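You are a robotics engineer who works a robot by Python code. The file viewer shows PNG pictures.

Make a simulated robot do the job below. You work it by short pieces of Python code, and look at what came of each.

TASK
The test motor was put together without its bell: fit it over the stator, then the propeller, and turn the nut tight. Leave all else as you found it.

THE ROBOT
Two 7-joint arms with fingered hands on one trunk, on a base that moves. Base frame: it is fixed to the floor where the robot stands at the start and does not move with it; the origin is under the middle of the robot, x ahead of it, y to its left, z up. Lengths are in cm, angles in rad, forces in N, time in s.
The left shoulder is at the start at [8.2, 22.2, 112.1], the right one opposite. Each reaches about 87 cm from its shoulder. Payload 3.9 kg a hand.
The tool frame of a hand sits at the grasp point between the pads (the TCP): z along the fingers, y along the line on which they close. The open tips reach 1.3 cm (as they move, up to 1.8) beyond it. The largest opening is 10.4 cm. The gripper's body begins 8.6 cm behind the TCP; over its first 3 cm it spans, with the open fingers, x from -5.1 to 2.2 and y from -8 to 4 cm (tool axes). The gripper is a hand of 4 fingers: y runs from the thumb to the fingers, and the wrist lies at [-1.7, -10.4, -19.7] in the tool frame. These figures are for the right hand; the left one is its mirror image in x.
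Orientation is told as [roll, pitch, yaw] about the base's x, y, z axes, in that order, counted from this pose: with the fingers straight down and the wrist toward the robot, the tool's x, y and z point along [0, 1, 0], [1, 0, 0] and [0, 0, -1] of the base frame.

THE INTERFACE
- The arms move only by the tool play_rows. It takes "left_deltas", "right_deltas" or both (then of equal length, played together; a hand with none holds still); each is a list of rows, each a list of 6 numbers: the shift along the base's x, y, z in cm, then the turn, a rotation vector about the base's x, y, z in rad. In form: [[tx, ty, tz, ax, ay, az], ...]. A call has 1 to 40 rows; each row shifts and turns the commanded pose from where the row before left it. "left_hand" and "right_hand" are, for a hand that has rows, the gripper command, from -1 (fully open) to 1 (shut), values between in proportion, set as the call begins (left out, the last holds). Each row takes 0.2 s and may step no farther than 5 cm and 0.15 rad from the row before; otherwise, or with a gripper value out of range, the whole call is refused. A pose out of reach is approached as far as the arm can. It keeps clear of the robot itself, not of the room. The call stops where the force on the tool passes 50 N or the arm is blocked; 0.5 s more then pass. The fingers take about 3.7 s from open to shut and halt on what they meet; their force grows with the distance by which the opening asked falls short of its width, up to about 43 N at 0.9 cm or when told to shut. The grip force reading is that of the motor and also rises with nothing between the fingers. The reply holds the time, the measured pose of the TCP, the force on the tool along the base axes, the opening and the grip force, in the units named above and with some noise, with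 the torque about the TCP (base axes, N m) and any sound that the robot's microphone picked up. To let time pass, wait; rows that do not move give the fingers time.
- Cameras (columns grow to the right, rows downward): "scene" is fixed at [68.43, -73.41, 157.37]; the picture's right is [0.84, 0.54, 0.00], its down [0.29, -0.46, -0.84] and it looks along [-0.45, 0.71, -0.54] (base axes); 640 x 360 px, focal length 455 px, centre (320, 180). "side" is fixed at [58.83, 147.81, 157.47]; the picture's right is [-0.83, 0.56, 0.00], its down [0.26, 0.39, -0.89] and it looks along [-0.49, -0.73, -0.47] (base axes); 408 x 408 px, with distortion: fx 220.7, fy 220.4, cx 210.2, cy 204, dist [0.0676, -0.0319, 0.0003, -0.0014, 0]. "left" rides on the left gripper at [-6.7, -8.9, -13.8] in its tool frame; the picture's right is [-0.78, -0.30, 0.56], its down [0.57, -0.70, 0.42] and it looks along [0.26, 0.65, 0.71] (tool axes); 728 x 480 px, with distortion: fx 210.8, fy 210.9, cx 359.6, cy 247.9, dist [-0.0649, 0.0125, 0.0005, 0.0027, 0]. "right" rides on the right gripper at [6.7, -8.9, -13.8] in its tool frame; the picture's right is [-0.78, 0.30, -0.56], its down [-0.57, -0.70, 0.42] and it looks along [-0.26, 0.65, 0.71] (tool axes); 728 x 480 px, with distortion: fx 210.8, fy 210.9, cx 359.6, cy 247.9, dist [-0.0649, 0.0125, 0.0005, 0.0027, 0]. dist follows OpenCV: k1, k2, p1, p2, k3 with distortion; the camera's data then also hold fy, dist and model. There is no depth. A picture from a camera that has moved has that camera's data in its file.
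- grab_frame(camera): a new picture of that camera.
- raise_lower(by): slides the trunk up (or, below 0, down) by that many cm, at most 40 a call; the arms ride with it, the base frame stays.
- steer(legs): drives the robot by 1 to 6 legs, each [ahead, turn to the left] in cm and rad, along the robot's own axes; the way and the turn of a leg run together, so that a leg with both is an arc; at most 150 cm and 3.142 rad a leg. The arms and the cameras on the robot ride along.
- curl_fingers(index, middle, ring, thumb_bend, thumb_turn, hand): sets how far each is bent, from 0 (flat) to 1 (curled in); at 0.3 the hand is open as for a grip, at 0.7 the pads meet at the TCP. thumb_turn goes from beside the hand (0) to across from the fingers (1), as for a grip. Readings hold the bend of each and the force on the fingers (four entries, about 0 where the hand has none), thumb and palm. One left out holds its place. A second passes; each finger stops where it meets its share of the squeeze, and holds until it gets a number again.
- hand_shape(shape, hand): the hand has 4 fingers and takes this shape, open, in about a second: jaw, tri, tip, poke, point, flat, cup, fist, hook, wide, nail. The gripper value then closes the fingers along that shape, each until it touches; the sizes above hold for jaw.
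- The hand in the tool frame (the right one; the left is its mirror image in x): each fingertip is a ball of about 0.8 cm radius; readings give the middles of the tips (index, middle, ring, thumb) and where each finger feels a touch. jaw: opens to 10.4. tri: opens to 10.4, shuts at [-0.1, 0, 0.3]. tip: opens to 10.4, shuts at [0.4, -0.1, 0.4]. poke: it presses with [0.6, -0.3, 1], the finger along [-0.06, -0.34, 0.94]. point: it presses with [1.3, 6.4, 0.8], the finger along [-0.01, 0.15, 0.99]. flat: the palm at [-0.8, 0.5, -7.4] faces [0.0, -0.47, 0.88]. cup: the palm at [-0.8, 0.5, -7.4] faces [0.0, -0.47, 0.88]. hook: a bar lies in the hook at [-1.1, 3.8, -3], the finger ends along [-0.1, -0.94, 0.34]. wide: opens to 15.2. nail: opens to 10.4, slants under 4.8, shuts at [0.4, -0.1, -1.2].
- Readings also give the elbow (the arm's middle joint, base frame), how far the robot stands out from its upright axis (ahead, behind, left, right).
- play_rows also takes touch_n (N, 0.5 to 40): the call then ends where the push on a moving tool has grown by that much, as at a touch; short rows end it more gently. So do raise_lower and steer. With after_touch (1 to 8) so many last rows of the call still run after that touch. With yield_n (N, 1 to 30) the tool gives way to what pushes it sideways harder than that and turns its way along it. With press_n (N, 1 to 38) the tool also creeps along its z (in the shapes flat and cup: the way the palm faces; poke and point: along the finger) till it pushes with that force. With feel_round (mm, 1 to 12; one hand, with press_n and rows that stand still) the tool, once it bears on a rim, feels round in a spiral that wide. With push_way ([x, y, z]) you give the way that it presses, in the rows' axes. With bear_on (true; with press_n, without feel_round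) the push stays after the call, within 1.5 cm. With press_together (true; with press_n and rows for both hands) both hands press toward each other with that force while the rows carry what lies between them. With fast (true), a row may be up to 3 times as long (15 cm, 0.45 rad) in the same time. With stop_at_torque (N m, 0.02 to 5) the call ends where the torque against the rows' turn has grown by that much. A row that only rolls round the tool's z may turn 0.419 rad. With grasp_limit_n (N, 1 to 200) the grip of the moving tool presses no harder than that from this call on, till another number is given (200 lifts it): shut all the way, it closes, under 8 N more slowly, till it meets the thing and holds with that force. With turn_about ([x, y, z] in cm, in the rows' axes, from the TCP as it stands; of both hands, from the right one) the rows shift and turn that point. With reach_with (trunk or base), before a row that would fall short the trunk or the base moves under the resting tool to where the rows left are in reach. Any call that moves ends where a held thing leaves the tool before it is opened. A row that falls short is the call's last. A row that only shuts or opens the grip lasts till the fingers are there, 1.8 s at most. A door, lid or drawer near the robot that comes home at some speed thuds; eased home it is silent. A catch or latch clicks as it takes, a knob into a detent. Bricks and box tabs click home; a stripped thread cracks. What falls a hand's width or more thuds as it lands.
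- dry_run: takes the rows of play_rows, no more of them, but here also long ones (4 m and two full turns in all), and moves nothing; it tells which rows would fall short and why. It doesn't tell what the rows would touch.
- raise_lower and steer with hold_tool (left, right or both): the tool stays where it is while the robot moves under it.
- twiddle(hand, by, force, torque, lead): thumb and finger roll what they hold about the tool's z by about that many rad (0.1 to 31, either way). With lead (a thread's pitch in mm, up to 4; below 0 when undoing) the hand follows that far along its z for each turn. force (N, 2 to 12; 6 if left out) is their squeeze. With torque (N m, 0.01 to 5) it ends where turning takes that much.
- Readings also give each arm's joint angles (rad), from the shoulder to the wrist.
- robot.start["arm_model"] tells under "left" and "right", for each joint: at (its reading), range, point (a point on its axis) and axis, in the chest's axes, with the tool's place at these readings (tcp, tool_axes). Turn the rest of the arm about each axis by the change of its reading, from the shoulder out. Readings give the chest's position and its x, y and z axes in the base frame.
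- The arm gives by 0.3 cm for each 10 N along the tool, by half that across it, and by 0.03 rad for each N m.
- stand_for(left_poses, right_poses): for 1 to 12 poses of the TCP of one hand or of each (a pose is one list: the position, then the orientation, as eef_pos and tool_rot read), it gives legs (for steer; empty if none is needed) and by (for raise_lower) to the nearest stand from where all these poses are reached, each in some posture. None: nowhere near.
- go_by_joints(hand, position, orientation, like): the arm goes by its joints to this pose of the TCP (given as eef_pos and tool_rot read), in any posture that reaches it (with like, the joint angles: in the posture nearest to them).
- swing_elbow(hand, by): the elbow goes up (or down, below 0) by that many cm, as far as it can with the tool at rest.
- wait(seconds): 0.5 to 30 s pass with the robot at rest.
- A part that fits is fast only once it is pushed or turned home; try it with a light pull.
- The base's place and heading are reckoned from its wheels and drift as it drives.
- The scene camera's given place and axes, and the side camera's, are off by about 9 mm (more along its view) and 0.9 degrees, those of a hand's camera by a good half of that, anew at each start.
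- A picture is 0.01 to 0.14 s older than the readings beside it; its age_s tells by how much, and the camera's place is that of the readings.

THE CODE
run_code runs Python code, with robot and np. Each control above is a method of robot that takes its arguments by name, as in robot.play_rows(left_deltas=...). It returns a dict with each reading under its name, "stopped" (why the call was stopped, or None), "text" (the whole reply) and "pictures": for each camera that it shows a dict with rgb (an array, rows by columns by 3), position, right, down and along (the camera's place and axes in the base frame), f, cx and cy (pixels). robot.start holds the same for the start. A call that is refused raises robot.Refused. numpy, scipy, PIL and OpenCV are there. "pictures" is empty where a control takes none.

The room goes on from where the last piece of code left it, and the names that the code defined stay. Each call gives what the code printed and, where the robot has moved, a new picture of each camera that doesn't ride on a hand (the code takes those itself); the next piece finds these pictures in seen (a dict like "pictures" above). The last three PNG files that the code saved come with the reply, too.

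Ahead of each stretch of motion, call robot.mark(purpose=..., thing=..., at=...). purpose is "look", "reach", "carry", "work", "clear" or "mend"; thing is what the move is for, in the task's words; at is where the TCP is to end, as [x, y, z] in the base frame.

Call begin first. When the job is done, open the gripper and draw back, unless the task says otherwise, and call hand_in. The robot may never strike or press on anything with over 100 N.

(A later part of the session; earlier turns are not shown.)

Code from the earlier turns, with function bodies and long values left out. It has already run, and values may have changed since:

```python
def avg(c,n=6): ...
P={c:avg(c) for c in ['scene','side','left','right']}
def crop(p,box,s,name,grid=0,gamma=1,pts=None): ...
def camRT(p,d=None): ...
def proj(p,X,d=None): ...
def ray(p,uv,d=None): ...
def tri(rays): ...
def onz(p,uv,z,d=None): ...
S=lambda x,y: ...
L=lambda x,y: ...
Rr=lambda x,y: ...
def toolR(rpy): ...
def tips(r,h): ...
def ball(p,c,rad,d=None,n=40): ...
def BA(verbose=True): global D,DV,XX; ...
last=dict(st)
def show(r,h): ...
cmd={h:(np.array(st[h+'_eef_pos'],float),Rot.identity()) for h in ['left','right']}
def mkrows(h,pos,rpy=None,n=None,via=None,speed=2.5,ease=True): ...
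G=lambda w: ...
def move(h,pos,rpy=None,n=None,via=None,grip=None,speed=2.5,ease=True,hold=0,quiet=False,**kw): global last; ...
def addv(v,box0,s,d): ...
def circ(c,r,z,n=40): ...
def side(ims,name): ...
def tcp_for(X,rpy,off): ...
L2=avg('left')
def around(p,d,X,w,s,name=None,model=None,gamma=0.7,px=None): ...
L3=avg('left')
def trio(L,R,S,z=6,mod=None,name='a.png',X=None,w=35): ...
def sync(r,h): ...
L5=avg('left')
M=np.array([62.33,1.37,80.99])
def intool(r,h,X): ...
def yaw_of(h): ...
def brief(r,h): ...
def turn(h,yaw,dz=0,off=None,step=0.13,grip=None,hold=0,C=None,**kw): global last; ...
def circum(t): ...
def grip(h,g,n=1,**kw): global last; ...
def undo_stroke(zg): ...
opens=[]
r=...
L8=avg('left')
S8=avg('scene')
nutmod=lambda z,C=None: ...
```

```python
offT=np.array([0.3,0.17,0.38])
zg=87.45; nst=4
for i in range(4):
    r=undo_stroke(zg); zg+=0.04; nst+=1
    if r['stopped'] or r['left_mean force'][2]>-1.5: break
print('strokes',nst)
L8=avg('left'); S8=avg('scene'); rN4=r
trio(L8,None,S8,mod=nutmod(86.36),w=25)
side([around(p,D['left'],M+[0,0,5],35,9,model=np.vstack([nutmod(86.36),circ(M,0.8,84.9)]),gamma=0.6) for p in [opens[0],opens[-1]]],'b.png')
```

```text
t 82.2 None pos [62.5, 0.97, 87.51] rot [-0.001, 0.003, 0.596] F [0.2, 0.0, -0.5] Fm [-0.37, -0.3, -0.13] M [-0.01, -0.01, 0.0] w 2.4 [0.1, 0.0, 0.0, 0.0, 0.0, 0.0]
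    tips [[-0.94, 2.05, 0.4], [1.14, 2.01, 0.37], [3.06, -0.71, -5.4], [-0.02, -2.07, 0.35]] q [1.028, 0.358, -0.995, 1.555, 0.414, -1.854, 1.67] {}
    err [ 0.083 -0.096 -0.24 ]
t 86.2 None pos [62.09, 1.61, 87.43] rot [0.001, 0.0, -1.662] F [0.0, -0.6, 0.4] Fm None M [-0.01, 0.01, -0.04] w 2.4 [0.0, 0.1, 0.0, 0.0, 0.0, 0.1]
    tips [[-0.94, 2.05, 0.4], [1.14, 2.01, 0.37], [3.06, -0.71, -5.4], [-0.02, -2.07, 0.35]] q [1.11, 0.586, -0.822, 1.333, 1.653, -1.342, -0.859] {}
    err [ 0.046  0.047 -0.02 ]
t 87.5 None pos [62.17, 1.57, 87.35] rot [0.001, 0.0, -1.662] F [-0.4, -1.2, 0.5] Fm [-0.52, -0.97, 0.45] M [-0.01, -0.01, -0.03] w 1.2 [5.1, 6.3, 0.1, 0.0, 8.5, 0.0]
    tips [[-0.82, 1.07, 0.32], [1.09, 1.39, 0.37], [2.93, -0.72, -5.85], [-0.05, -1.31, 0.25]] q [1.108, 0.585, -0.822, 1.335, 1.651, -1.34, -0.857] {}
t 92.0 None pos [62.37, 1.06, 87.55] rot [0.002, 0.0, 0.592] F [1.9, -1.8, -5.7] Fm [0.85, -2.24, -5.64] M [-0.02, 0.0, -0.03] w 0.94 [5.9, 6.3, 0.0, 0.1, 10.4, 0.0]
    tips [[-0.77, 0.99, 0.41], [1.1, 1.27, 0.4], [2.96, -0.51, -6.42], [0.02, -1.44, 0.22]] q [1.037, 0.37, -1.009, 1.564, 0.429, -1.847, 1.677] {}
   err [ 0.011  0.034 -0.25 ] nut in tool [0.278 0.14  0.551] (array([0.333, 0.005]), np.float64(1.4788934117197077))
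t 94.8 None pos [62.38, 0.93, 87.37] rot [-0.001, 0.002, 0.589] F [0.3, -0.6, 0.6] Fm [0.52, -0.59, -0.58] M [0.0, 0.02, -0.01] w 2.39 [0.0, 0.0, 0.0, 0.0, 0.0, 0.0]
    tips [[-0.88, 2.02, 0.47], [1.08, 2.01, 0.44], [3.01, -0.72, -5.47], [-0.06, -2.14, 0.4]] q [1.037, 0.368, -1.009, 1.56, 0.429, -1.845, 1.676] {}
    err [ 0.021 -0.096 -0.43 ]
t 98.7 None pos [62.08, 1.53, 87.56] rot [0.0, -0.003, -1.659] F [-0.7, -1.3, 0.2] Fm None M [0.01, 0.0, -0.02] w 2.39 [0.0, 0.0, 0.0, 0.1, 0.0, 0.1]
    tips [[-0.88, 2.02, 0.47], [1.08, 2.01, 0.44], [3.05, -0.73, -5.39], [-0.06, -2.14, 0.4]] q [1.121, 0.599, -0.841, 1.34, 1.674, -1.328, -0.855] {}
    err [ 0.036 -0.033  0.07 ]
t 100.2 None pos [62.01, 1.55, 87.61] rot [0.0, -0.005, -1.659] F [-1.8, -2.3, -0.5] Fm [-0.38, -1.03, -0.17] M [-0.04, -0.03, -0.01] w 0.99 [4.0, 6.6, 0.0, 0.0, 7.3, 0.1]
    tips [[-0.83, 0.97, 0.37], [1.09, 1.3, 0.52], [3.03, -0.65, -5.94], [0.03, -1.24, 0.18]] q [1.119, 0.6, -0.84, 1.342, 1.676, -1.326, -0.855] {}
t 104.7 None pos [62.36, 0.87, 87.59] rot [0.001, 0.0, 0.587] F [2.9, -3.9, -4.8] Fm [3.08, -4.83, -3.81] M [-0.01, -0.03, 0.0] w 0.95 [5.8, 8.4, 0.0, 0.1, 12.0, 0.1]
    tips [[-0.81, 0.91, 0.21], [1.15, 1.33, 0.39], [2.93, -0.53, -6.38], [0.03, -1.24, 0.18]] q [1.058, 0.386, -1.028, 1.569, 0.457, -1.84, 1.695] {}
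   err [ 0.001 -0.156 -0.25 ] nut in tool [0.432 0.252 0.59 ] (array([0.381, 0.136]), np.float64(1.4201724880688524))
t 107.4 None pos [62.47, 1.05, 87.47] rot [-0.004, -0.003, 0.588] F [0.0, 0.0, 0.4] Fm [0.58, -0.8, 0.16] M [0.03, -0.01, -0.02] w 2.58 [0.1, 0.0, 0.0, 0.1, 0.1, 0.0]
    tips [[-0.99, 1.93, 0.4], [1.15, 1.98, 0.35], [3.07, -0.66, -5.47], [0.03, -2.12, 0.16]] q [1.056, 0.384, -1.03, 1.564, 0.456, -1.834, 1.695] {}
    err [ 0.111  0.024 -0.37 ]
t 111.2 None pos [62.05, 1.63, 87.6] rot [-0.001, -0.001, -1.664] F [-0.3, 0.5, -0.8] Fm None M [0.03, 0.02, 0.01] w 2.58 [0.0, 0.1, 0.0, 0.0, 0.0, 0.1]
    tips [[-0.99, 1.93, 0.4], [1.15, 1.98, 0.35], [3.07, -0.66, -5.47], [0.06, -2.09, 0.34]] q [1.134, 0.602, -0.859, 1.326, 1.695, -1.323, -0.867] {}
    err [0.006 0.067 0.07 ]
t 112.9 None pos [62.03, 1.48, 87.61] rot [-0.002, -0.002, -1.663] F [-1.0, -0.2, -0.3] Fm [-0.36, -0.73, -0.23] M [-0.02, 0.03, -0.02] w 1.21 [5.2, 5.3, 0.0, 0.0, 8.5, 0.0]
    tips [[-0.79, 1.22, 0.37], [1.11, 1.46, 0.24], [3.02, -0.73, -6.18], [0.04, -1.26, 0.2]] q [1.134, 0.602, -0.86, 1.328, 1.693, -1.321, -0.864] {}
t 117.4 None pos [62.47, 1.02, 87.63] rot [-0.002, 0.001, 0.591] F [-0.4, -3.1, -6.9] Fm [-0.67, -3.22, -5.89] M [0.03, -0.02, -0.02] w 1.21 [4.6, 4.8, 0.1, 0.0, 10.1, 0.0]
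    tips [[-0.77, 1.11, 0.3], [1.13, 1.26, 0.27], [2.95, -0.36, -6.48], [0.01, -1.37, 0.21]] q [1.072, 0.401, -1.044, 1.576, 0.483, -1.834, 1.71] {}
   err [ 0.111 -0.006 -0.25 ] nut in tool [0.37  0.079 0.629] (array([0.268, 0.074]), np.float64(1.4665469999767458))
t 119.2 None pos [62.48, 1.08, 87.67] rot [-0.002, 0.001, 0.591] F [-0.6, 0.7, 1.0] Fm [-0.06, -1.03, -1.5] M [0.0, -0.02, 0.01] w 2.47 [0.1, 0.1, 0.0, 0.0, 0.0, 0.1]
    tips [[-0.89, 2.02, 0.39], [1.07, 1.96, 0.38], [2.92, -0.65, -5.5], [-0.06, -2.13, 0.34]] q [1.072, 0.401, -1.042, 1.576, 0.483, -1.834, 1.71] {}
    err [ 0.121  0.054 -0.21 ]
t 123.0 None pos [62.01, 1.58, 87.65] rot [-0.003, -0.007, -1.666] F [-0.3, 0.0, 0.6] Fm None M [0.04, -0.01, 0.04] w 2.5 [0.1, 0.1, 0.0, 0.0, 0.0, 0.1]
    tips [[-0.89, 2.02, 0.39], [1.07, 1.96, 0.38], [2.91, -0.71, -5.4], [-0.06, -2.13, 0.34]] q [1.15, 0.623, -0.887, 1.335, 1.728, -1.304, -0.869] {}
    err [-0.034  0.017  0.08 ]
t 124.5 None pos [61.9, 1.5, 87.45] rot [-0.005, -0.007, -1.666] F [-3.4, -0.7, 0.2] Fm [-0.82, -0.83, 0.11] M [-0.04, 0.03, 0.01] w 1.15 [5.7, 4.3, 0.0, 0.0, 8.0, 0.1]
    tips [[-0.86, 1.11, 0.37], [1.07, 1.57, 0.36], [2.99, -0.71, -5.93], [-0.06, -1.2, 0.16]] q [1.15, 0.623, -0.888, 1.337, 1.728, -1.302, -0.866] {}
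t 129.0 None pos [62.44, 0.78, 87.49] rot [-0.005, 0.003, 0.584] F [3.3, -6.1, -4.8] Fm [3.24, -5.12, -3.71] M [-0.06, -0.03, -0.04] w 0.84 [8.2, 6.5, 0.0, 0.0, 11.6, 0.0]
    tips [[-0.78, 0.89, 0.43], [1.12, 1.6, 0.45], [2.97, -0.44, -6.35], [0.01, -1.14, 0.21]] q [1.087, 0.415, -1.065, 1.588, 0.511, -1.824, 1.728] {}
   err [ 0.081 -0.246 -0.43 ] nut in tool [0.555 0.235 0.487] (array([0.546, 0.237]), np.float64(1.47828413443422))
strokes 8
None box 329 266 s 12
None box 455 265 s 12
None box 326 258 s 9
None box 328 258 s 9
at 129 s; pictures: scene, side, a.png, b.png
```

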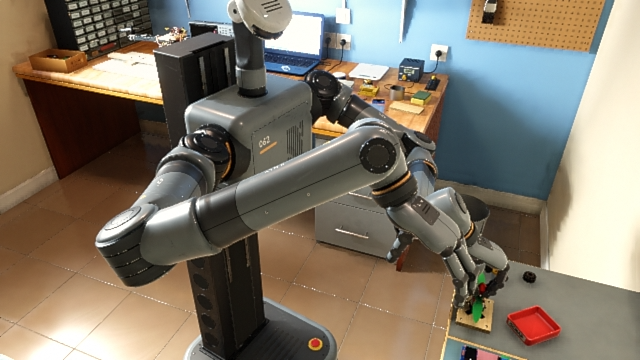

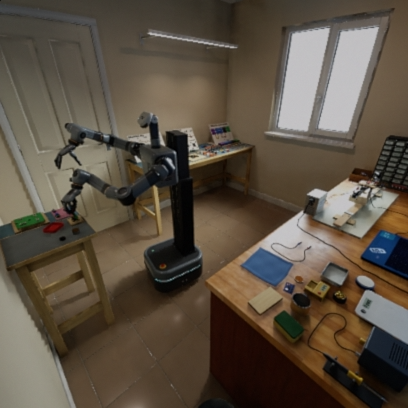

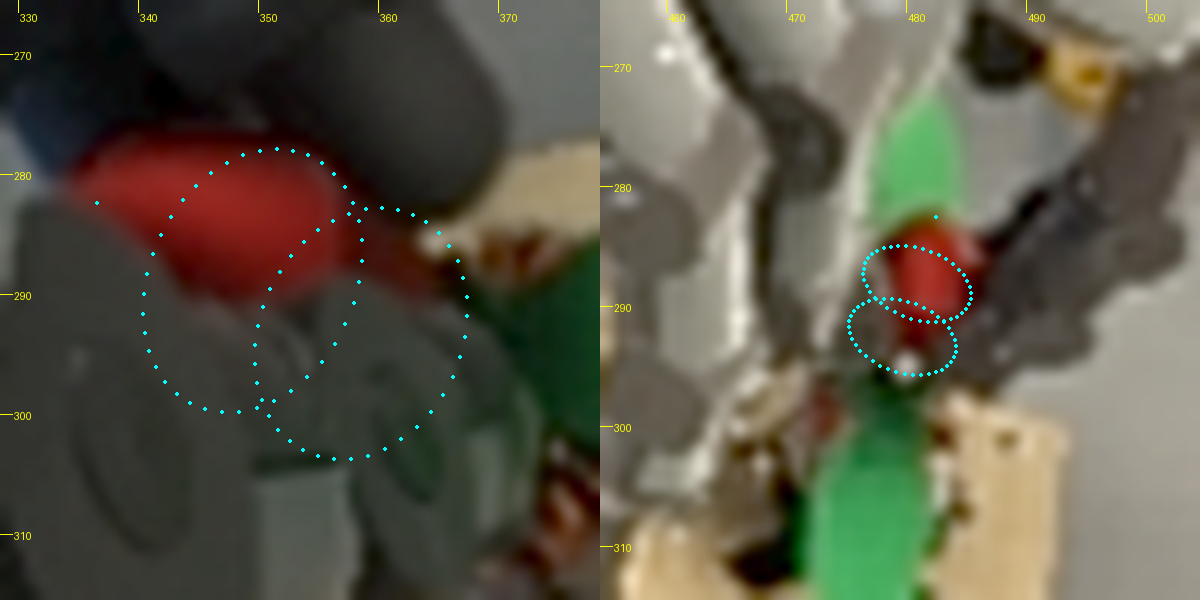

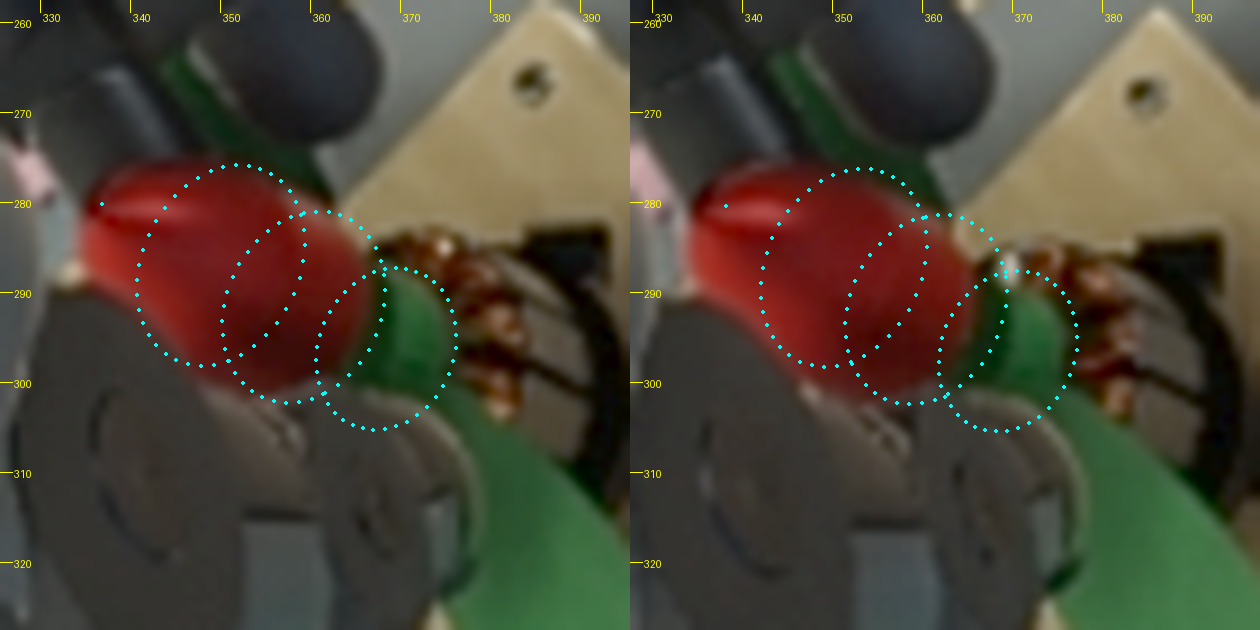

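```python
offT=np.array([0.24,0.13,0.38])
zg=87.72
for i in range(3):
    r=undo_stroke(zg); zg+=0.04; nst+=1
    if r['stopped'] or r['left_mean force'][2]>-1.5: break
print('strokes',nst)
L8=avg('left'); S8=avg('scene'); rN4=r
trio(L8,None,S8,mod=nutmod(86.66),w=25)
side([around(p,D['left'],M+[0,0,5],35,9,model=np.vstack([nutmod(86.66),circ(M,0.8,84.9),XX['s_nr']]),gamma=0.6) for p in [opens[0],opens[5],opens[-1]]],'b.png')
```

```text
t 131.7 None pos [62.43, 0.84, 87.49] rot [-0.004, 0.003, 0.586] F [-0.7, 0.5, 0.3] Fm [0.3, -1.29, -0.04] M [0.02, -0.01, -0.01] w 2.48 [0.0, 0.0, 0.0, 0.1, 0.1, 0.0]
    tips [[-0.9, 1.96, 0.47], [1.07, 1.9, 0.35], [2.94, -0.66, -5.53], [0.01, -2.11, 0.29]] q [1.089, 0.41, -1.066, 1.578, 0.51, -1.824, 1.726] {}
    err [ 0.071 -0.186 -0.43 ]
t 135.5 None pos [62.16, 1.54, 87.72] rot [-0.008, -0.003, -1.67] F [-0.9, -0.1, -0.7] Fm None M [0.03, -0.02, -0.01] w 2.47 [0.0, 0.0, 0.0, 0.0, 0.0, 0.0]
    tips [[-0.9, 1.96, 0.47], [1.07, 1.9, 0.35], [2.99, -0.71, -5.39], [0.01, -2.11, 0.29]] q [1.157, 0.609, -0.878, 1.316, 1.721, -1.321, -0.874] {}
    err [0.059 0.021 0.   ]
t 137.0 None pos [62.17, 1.49, 87.7] rot [-0.006, 0.0, -1.667] F [-0.2, -1.1, 0.4] Fm [-0.27, -0.68, 0.28] M [-0.02, -0.01, 0.0] w 1.14 [4.9, 4.3, 0.0, 0.1, 7.8, 0.0]
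    tips [[-0.8, 1.23, 0.38], [1.1, 1.44, 0.42], [2.97, -0.69, -5.92], [0.03, -1.34, 0.18]] q [1.157, 0.607, -0.88, 1.316, 1.719, -1.319, -0.869] {}
t 141.6 None pos [62.42, 1.22, 87.91] rot [-0.004, 0.001, 0.585] F [-0.2, -3.5, -6.2] Fm [-0.87, -3.47, -5.08] M [0.0, 0.02, 0.01] w 1.07 [7.0, 5.2, 0.0, 0.1, 11.8, 0.1]
    tips [[-0.8, 1.23, 0.38], [1.11, 1.28, 0.42], [3.03, -0.49, -6.4], [0.03, -1.34, 0.18]] q [1.105, 0.438, -1.084, 1.6, 0.536, -1.82, 1.744] {}
   err [ 0.062  0.121 -0.16 ] nut in tool [0.178 0.009 0.909] (array([0.184, 0.129]), np.float64(1.4770177473172046))
t 143.4 None pos [62.42, 1.22, 87.94] rot [-0.004, -0.002, 0.588] F [-0.2, -0.5, -0.2] Fm [-0.45, -1.1, -1.46] M [0.02, 0.02, 0.0] w 2.36 [0.1, 0.0, 0.0, 0.0, 0.0, 0.0]
    tips [[-0.89, 1.97, 0.38], [1.07, 1.99, 0.38], [3.02, -0.71, -5.56], [-0.04, -2.14, 0.21]] q [1.105, 0.438, -1.084, 1.599, 0.536, -1.82, 1.744] {}
    err [ 0.062  0.121 -0.13 ]
t 147.3 None pos [62.08, 1.74, 87.9] rot [-0.001, -0.004, -1.666] F [-0.4, -0.3, 0.6] Fm None M [-0.02, -0.02, 0.02] w 2.37 [0.0, 0.0, 0.0, 0.0, 0.1, 0.0]
    tips [[-0.89, 1.97, 0.38], [1.07, 1.99, 0.38], [2.99, -0.71, -5.35], [-0.04, -2.14, 0.21]] q [1.164, 0.632, -0.902, 1.337, 1.738, -1.297, -0.867] {}
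    err [-0.021  0.221  0.14 ]
t 148.8 None pos [62.11, 1.73, 87.76] rot [0.0, -0.002, -1.663] F [-1.3, -1.5, 0.7] Fm [-0.72, -0.91, 0.33] M [-0.04, 0.02, 0.05] w 1.01 [6.3, 3.5, 0.0, 0.0, 7.4, 0.0]
    tips [[-0.79, 1.2, 0.55], [1.12, 1.61, 0.43], [2.98, -0.67, -6.0], [0.06, -1.2, 0.19]] q [1.162, 0.63, -0.902, 1.337, 1.738, -1.295, -0.864] {}
t 153.3 None pos [62.41, 1.03, 87.9] rot [-0.002, 0.003, 0.579] F [2.0, -6.6, -1.8] Fm [0.51, -6.31, -2.49] M [-0.05, 0.0, -0.03] w 1.0 [9.9, 3.0, 0.0, 0.0, 11.4, 0.0]
    tips [[-0.79, 1.11, 0.37], [1.07, 1.4, 0.31], [3.01, -0.45, -6.4], [-0.04, -1.29, 0.27]] q [1.115, 0.447, -1.096, 1.602, 0.557, -1.81, 1.749] {}
   err [ 0.052 -0.069 -0.21 ] nut in tool [0.33  0.122 0.899] (array([0.314, 0.138]), np.float64(1.4711380324492676))
t 155.6 None pos [62.38, 1.08, 87.85] rot [-0.004, 0.003, 0.579] F [0.1, -0.5, 0.9] Fm [-0.01, -0.8, -0.24] M [-0.02, 0.0, -0.01] w 2.52 [0.1, 0.1, 0.0, 0.0, 0.1, 0.0]
    tips [[-0.88, 2.01, 0.42], [1.07, 2.0, 0.3], [3.01, -0.69, -5.53], [0.01, -2.07, 0.35]] q [1.114, 0.445, -1.096, 1.6, 0.553, -1.806, 1.749] {}
    err [ 0.022 -0.019 -0.26 ]
t 159.3 None pos [62.17, 1.57, 87.81] rot [0.0, -0.004, -1.672] F [-0.4, -0.7, 0.0] Fm None M [0.0, -0.03, 0.0] w 2.52 [0.0, 0.1, 0.0, 0.1, 0.0, 0.1]
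    tips [[-0.88, 2.01, 0.42], [1.07, 2.0, 0.3], [2.95, -0.67, -5.42], [0.01, -2.07, 0.35]] q [1.175, 0.63, -0.915, 1.325, 1.754, -1.292, -0.881] {}
    err [0.069 0.051 0.01 ]
t 160.8 None pos [62.14, 1.53, 87.79] rot [0.0, -0.002, -1.67] F [-0.8, 0.5, -0.5] Fm [-0.49, -0.59, 0.19] M [-0.04, 0.01, -0.01] w 1.25 [4.6, 4.3, 0.0, 0.0, 7.4, 0.0]
    tips [[-0.81, 1.17, 0.48], [1.08, 1.33, 0.42], [2.97, -0.62, -5.84], [0.02, -1.29, 0.16]] q [1.175, 0.63, -0.916, 1.325, 1.752, -1.29, -0.878] {}
t 165.6 None pos [62.41, 1.09, 87.98] rot [-0.005, 0.001, 0.582] F [-1.9, -5.0, -4.8] Fm [-1.49, -4.01, -5.4] M [-0.03, 0.01, 0.01] w 1.05 [5.9, 4.5, 0.0, 0.0, 12.1, 0.1]
    tips [[-0.88, 1.08, 0.43], [1.05, 1.18, 0.29], [3.0, -0.54, -6.43], [0.05, -1.38, 0.23]] q [1.136, 0.466, -1.122, 1.613, 0.583, -1.798, 1.772] {}
   err [ 0.052 -0.009 -0.17 ] nut in tool [0.283 0.088 0.979] (array([0.14, 0.06]), np.float64(1.4428212690060722))
strokes 11
None box 335 267 s 12
None box 455 265 s 12
None box 326 258 s 9
None box 328 258 s 9
None box 330 258 s 9
at 166 s; pictures: scene, side, a.png, b.png
```

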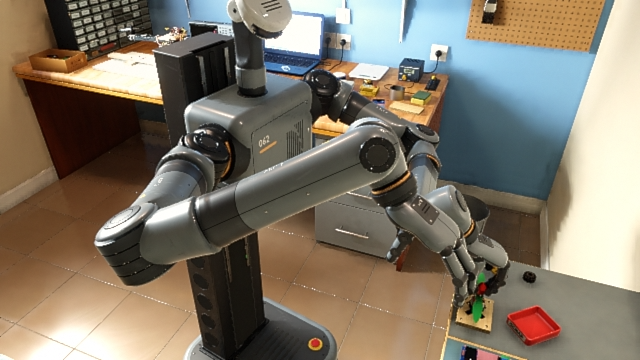

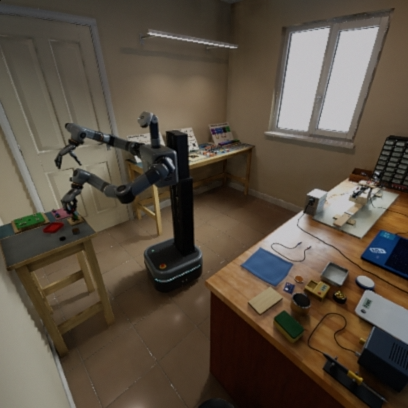

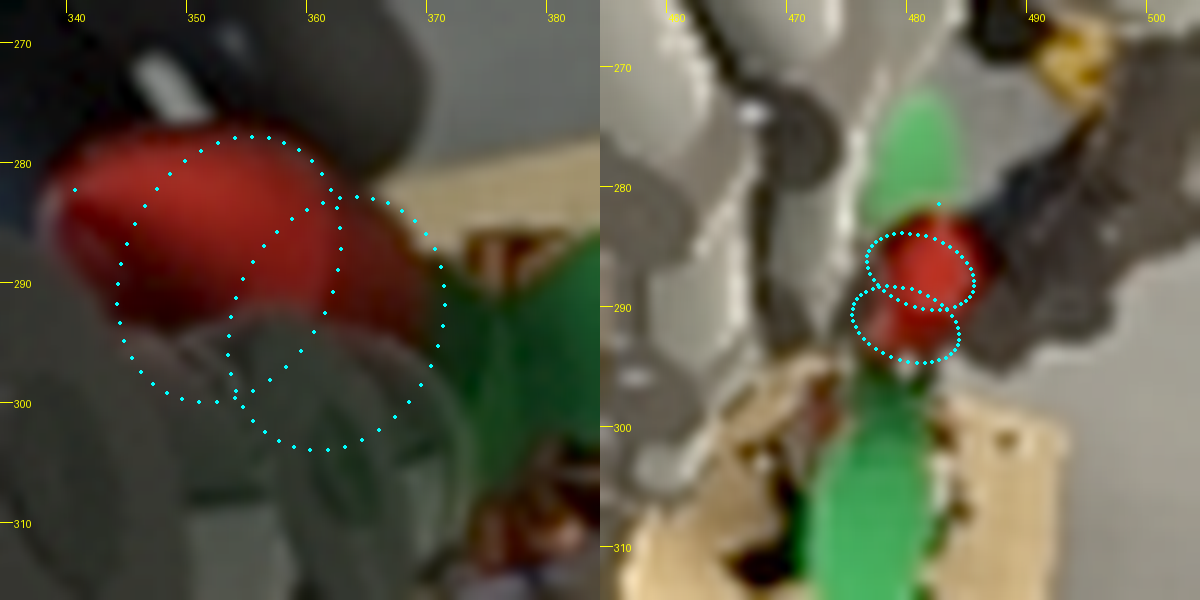

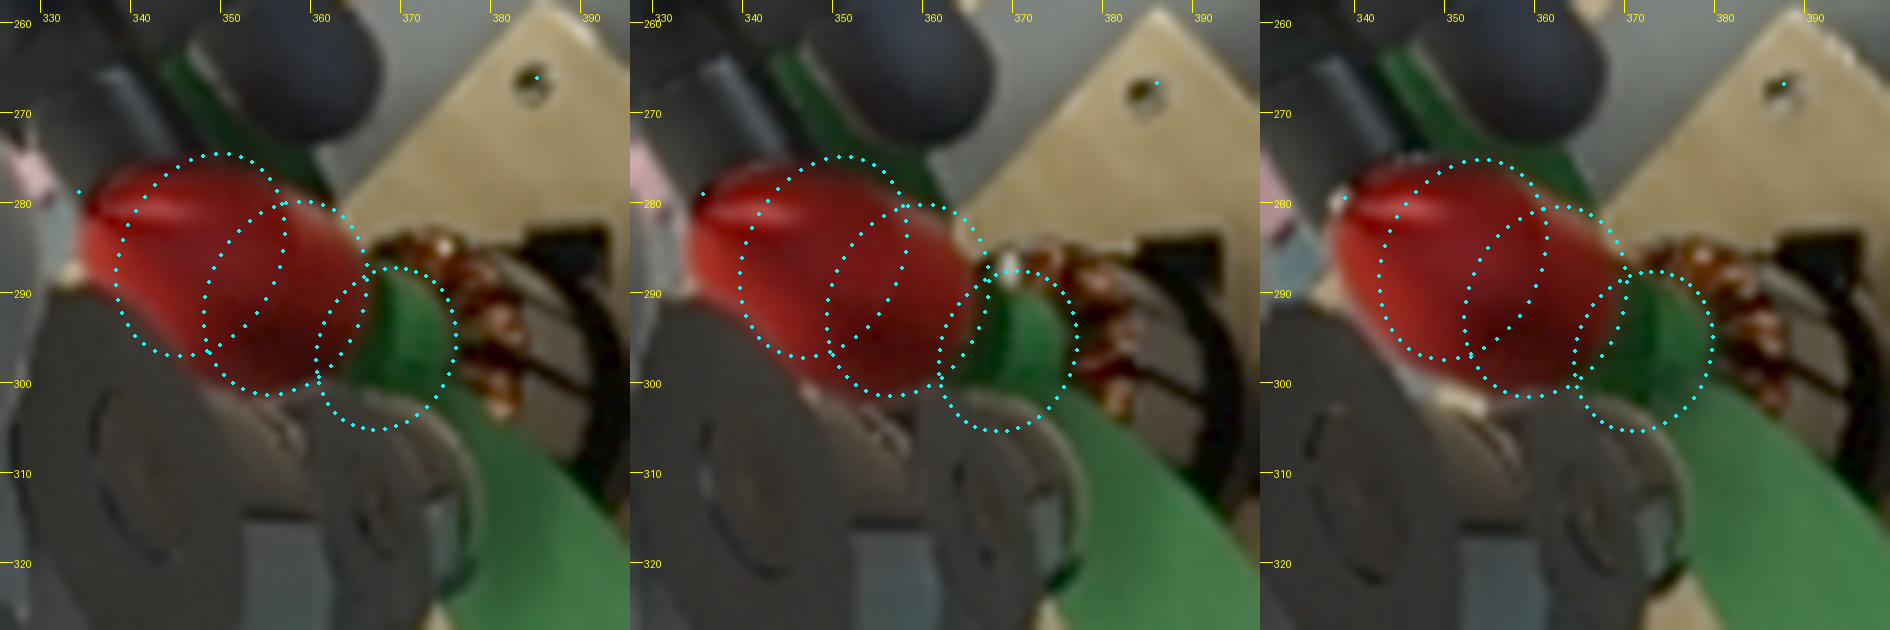

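```python
from scipy.ndimage import map_coordinates
def prof(p,d,rad=0.9,C=None,zs=np.arange(84,88.5,0.02),angs=(-0.35,-0.2,0,0.2)):
    C=M if C is None else C
    t=camRT(p,d)[1]; a0=np.arctan2(t[1]-C[1],t[0]-C[0]); out=0
    for a in angs:
        X=np.stack([np.full_like(zs,C[0]+rad*np.cos(a0+a)),np.full_like(zs,C[1]+rad*np.sin(a0+a)),zs],1)
        u=proj(p,X,d); out=out+np.stack([map_coordinates(p['rgb'][...,c].astype(float),[u[:,1],u[:,0]],order=3) for c in range(3)],1)
    return zs,out/len(angs)
for nm,p in [('L2',L2),('L3',L3),('L5',L5)]+[(i+2,p) for i,p in enumerate(opens)]:
    zs,v=prof(p,D['left']); rg=v[:,0]-v[:,1]
    m=(zs>85.7)[:-1]; i=np.where(m&(rg[:-1]<0)&(rg[1:]>=0))[0]
    dg=np.gradient(v[:,1]); m2=(zs>85.6)&(zs<86.35); j=np.where(m2)[0][np.argmin(dg[m2])]
    m3=(zs>84.6)&(zs<85.5); k=np.where(m3)[0][np.argmax(dg[m3])]
    print(nm,'nut bottom',zs[i],'hub top',round(zs[j],2),'hub bottom',round(zs[k],2),'gap',zs[i]-zs[j],zs[i]-zs[k])
```

```text
L2 nut bottom [86.38] hub top 86.2 hub bottom 85.26 gap [0.18] [1.12]
L3 nut bottom [86.08] hub top 85.88 hub bottom 85.06 gap [0.2] [1.02]
L5 nut bottom [86.42] hub top 86.22 hub bottom 84.62 gap [0.2] [1.8]
2 nut bottom [86.48] hub top 86.04 hub bottom 85.1 gap [0.44] [1.38]
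3 nut bottom [86.44] hub top 85.94 hub bottom 85.04 gap [0.5] [1.4]
4 nut bottom [86.32] hub top 85.92 hub bottom 84.98 gap [0.4] [1.34]
5 nut bottom [86.64] hub top 86.14 hub bottom 85.3 gap [0.5] [1.34]
6 nut bottom [86.54] hub top 85.98 hub bottom 85.08 gap [0.56] [1.46]
7 nut bottom [86.64] hub top 86.1 hub bottom 85.26 gap [0.54] [1.38]
8 nut bottom [86.58] hub top 85.98 hub bottom 85.14 gap [0.6] [1.44]
9 nut bottom [86.72] hub top 86.06 hub bottom 85.1 gap [0.66] [1.62]
10 nut bottom [86.66] hub top 86.0 hub bottom 85.22 gap [0.66] [1.44]
at 166 s; pictures: none, as the robot has not moved
```

```python
print(robot.dry_run(left_deltas=[[0,0,0,0,0,-0.15]]*20)['text'])
Cn=M+[-0.03,-0.1,0]
def undo_stroke(zg,ya=-2.0,yb=0.75):
    r=grip('left',G(2.4))
    r=turn('left',ya,dz=zg-cmd['left'][0][2],step=0.148,C=Cn); print('    err',np.array(r['left_eef_pos'])-cmd['left'][0])
    assert not r['stopped']
    Lo=avg('left'); opens.append(Lo); gap(Lo)
    r=grip('left',1,grasp_limit_n=14)
    f=r['left_finger forces']; assert min(f[0],f[1],f[4])>1.5 and r['left_gripper_width']>0.5
    r=turn('left',yb,dz=0.4,stop_at_torque=0.3,hold=2,C=Cn,step=0.145)
    print('   err',np.array(r['left_eef_pos'])-cmd['left'][0],'nut in tool',intool(r,'left',[M[0],M[1],87]),circum(r['left_fingertips']))
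    return r
def gap(p):
    zs,v=prof(p,D['left']); rg=v[:,0]-v[:,1]
    m=(zs>85.7)[:-1]; i=np.where(m&(rg[:-1]<0)&(rg[1:]>=0))[0]
    dg=np.gradient(v[:,1]); m2=(zs>85.6)&(zs<86.35); j=np.where(m2)[0][np.argmin(dg[m2])]
    print('GAP nut bottom',zs[i],'hub top',round(zs[j],2),'gap',zs[i]-zs[j])
d=robot.dry_run(left_deltas=[[0,0,0,0,0,-0.15]]*18)
ya=-2.0 if 'every row' in d['text'] else -1.65
zg=87.85
for i in range(3):
    r=undo_stroke(zg,ya); zg+=0.04; nst+=1
    if r['stopped'] or r['left_mean force'][2]>-1.8: break
print('strokes',nst)
L8=avg('left'); S8=avg('scene'); rN4=r
trio(L8,None,S8,mod=nutmod(86.66),w=25)
side([around(p,D['left'],M+[0,0,5],35,9,gamma=0.6) for p in opens[-3:]],'b.png')
```

```text
every row is in reach
left fingertips at the last pose, as now bent (base frame): [[61.0, 1.2, 87.8], [62.2, -0.3, 87.9], [64.8, -0.6, 94.6], [63.4, 2.2, 88.0]]
t 167.9 None pos [62.4, 1.29, 87.99] rot [-0.009, -0.004, 0.584] F [-0.5, 0.4, 0.1] Fm [-0.23, -0.87, -0.48] M [0.01, -0.03, -0.02] w 2.47 [0.0, 0.0, 0.1, 0.1, 0.0, 0.1]
    tips [[-0.92, 2.05, 0.39], [1.08, 1.89, 0.31], [3.04, -0.76, -5.56], [0.08, -2.06, 0.31]] q [1.133, 0.464, -1.122, 1.611, 0.578, -1.799, 1.777] {}
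t 172.2 None pos [62.14, 1.84, 88.05] rot [0.005, -0.001, -2.016] F [0.2, -0.1, -0.1] Fm None M [0.0, 0.01, -0.01] w 2.47 [0.0, 0.1, 0.0, 0.0, 0.1, 0.0]
    tips [[-0.92, 2.05, 0.39], [1.08, 1.89, 0.31], [2.99, -0.71, -5.42], [0.08, -2.06, 0.31]] q [1.271, 0.497, -0.911, 1.054, 1.85, -1.524, -1.276] {}
    err [0.004 0.352 0.2  ]
GAP nut bottom [86.84] hub top 85.68 gap [1.16]
t 173.7 None pos [62.24, 1.53, 87.87] rot [0.003, 0.001, -2.015] F [-1.5, -1.0, 1.2] Fm [-0.77, -0.74, 0.17] M [-0.01, 0.07, 0.0] w 1.28 [5.4, 3.5, 0.0, 0.1, 7.2, 0.1]
    tips [[-0.76, 1.22, 0.4], [1.11, 1.52, 0.33], [3.02, -0.71, -5.99], [-0.05, -1.35, 0.21]] q [1.271, 0.496, -0.913, 1.052, 1.848, -1.522, -1.274] {}
t 178.5 None pos [62.3, 1.09, 88.2] rot [-0.002, 0.001, 0.732] F [-0.6, -3.3, -1.3] Fm [-0.01, -2.91, -0.46] M [-0.04, 0.03, 0.04] w 1.27 [8.2, 4.8, 0.0, 0.1, 12.5, 0.0]
    tips [[-0.78, 1.1, 0.36], [1.16, 1.37, 0.25], [3.04, -0.49, -6.48], [-0.05, -1.35, 0.21]] q [1.171, 0.419, -1.127, 1.543, 0.62, -1.878, 1.894] {}
   err [-0.068  0.084 -0.05 ] nut in tool [0.191 0.211 1.199] (array([0.348, 0.102]), np.float64(1.50569789801793))
strokes 12
None box 335 266 s 12
None box 455 265 s 12
None box 329 258 s 9
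None box 330 258 s 9
None box 331 259 s 9
at 179 s; pictures: scene, side, a.png, b.png
```

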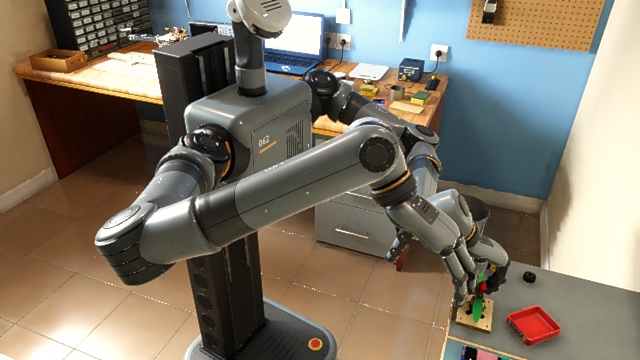

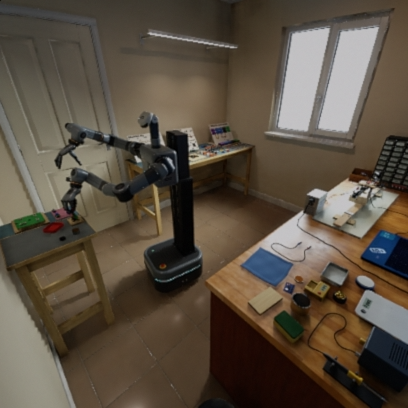

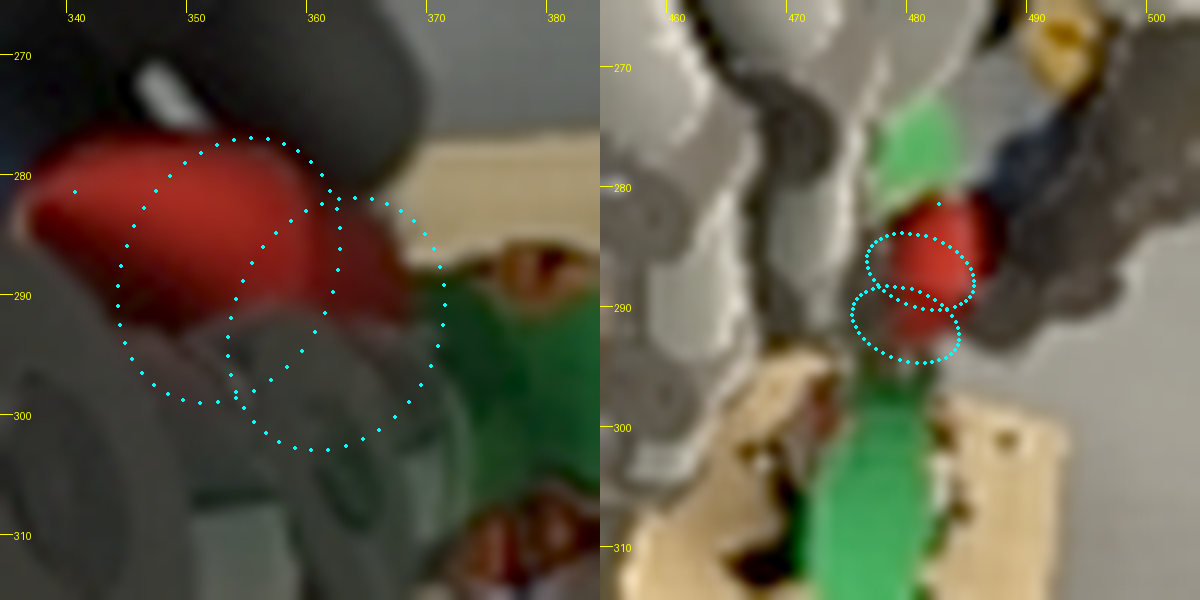

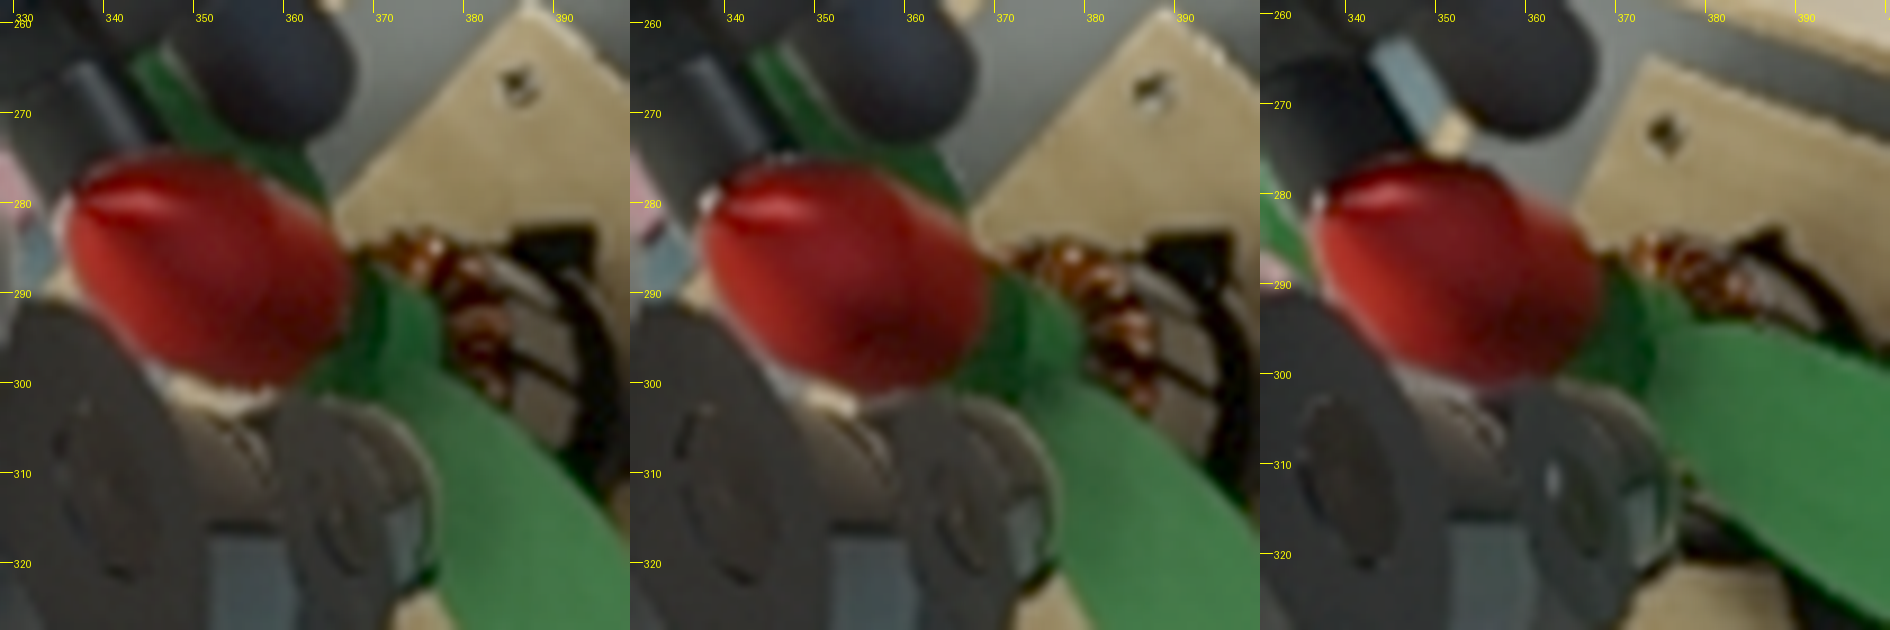

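```python
robot.mark(purpose='carry',thing='nut',at=[70,11,81.2])
p=cmd['left'][0]
r=move('left',p+[0,-0.08,3.0],n=6,touch_n=7,quiet=True); brief(r,'left')
L9=avg('left'); S9=avg('scene'); rN5=r
trio(L9,None,S9,z=7,w=40)
around(L9,D['left'],M+[0,0,7],50,11,'b.png',gamma=0.6)
```

```text
t 180.4 None pos [62.55, 1.0, 91.14] rot [-0.003, 0.004, 0.725] F [0.1, 0.4, -0.3] Fm None M [-0.02, 0.01, -0.02] w 1.22 [5.8, 4.5, 0.0, 0.1, 8.1, 0.1]
    tips [[-0.82, 1.23, 0.44], [0.99, 1.48, 0.36], [3.04, -0.49, -6.48], [-0.05, -1.35, 0.21]] q [1.208, 0.419, -1.087, 1.552, 0.642, -1.922, 1.862] {}
None box 333 259 s 7
None box 441 247 s 7
b.png box 323 249 s 11
at 180 s; pictures: scene, side, a.png, b.png
```

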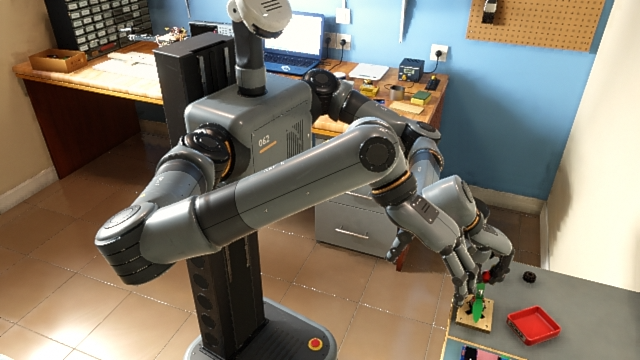

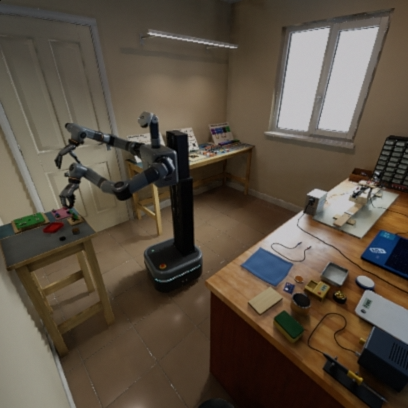

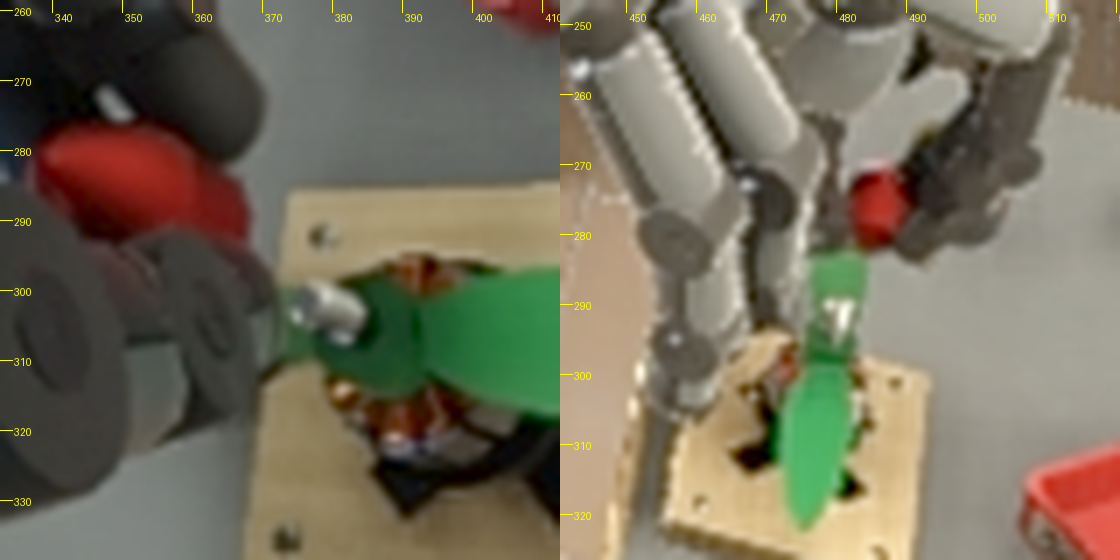

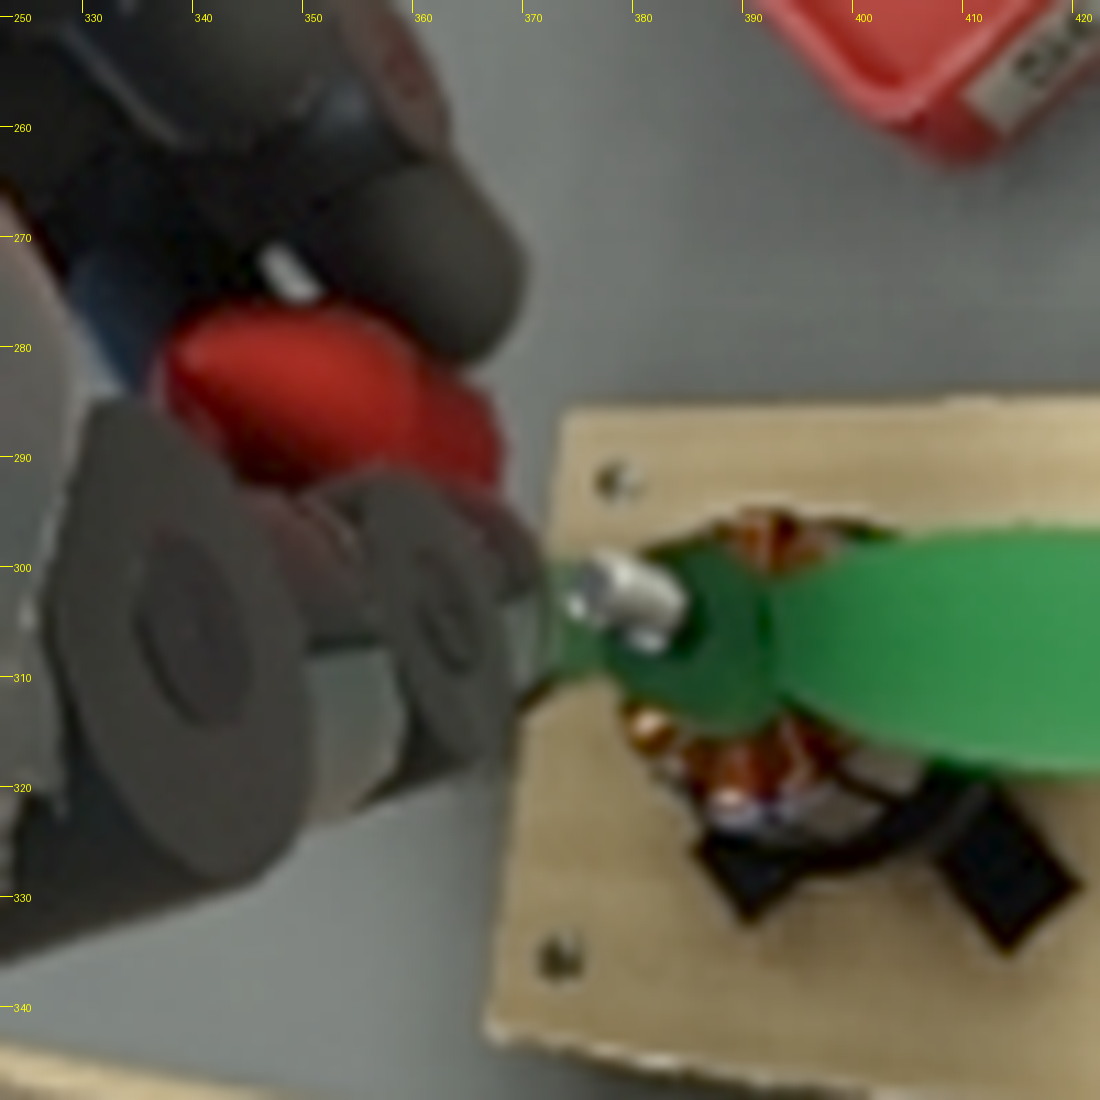

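```python
for q in [(700,230),(965,138),(1183,348),(890,455)]: print('tray',onz(P['scene'],(q[0]/9+429.5,q[1]/9+289.5),81.9,D['scene']))
def move2(Lk,Rk,n,gl=None,gr=None,**kw):
    global last
    rl,nl=mkrows('left',n=n,**Lk); rr,nr=mkrows('right',n=n,**Rk)
    a=dict(left_deltas=rl,right_deltas=rr)
    t=robot.dry_run(**a)['text']; assert 'every row' in t,t
    if gl is not None:a['left_hand']=gl
    if gr is not None:a['right_hand']=gr
    r=robot.play_rows(**a,**kw); last=r; cmd['left']=nl; cmd['right']=nr
    if r['stopped']: sync(r,'left'); sync(r,'right')
    brief(r,'left'); brief(r,'right'); return r
sync(r,'left'); sync(r,'right')
NP=np.array([70.5,12.3,80.0])
robot.mark(purpose='carry',thing='nut',at=[70.4,12.1,81.1])
r=robot.hand_shape(shape='tri',hand='right')
TN=tcp_for(NP,[0,0,0],[0.25,0.12,0])
YR=[0,0,0.182]
r=move2(dict(pos=[TN[0],TN[1],83.0],rpy=[0,0,0],via=[[65,5,93],[70.5,12,92]]),dict(pos=[60,-14,99],rpy=YR),n=13,gr=G(4.5))
L10=avg('left'); R10=avg('right'); S10=avg('scene'); r10=r
crop(L10,(250,150,560,400),4,'a.png',20,0.7)
around(R10,D['right'],M+[0,0,3],70,8,'b.png',model=np.array(list(XX.values())),gamma=0.6)
crop(R10,(0,60,450,400),3,'c.png',20,0.7,proj(R10,np.array(list(XX.values())),D['right']))
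```

```text
tray [68.633  2.81  81.9  ]
tray [73.408  9.155 81.9  ]
tray [78.811  5.194 81.9  ]
tray [73.704 -1.489 81.9  ]
t 184.4 None pos [70.21, 12.06, 83.1] rot [0.0, -0.01, 0.007] F [0.8, 0.9, 0.2] Fm None M [-0.01, 0.0, -0.02] w 1.21 [5.6, 4.1, 0.0, 0.1, 7.6, 0.0]
    tips [[-0.79, 1.03, 0.4], [0.99, 1.48, 0.36], [3.04, -0.49, -6.48], [-0.05, -1.35, 0.21]] q [1.025, 0.766, -1.112, 1.531, 0.684, -1.122, 1.084] {}
t 184.4 None pos [60.14, -14.13, 98.93] rot [0.0, 0.0, 0.183] F [-0.3, 0.0, 0.0] Fm None M [0.0, -0.01, -0.04] w 4.45 [0.0, 0.0, 0.1, 0.0, 0.0, 0.0]
    tips [[0.99, 3.02, 0.39], [-1.06, 2.97, 0.4], [-3.0, -0.77, -5.4], [0.01, -3.05, 0.3]] q [1.141, 1.152, -0.803, 1.726, -1.937, 1.292, -2.525] {}
b.png box 154 162 s 8
at 184 s; pictures: scene, side, a.png, b.png, c.png
```

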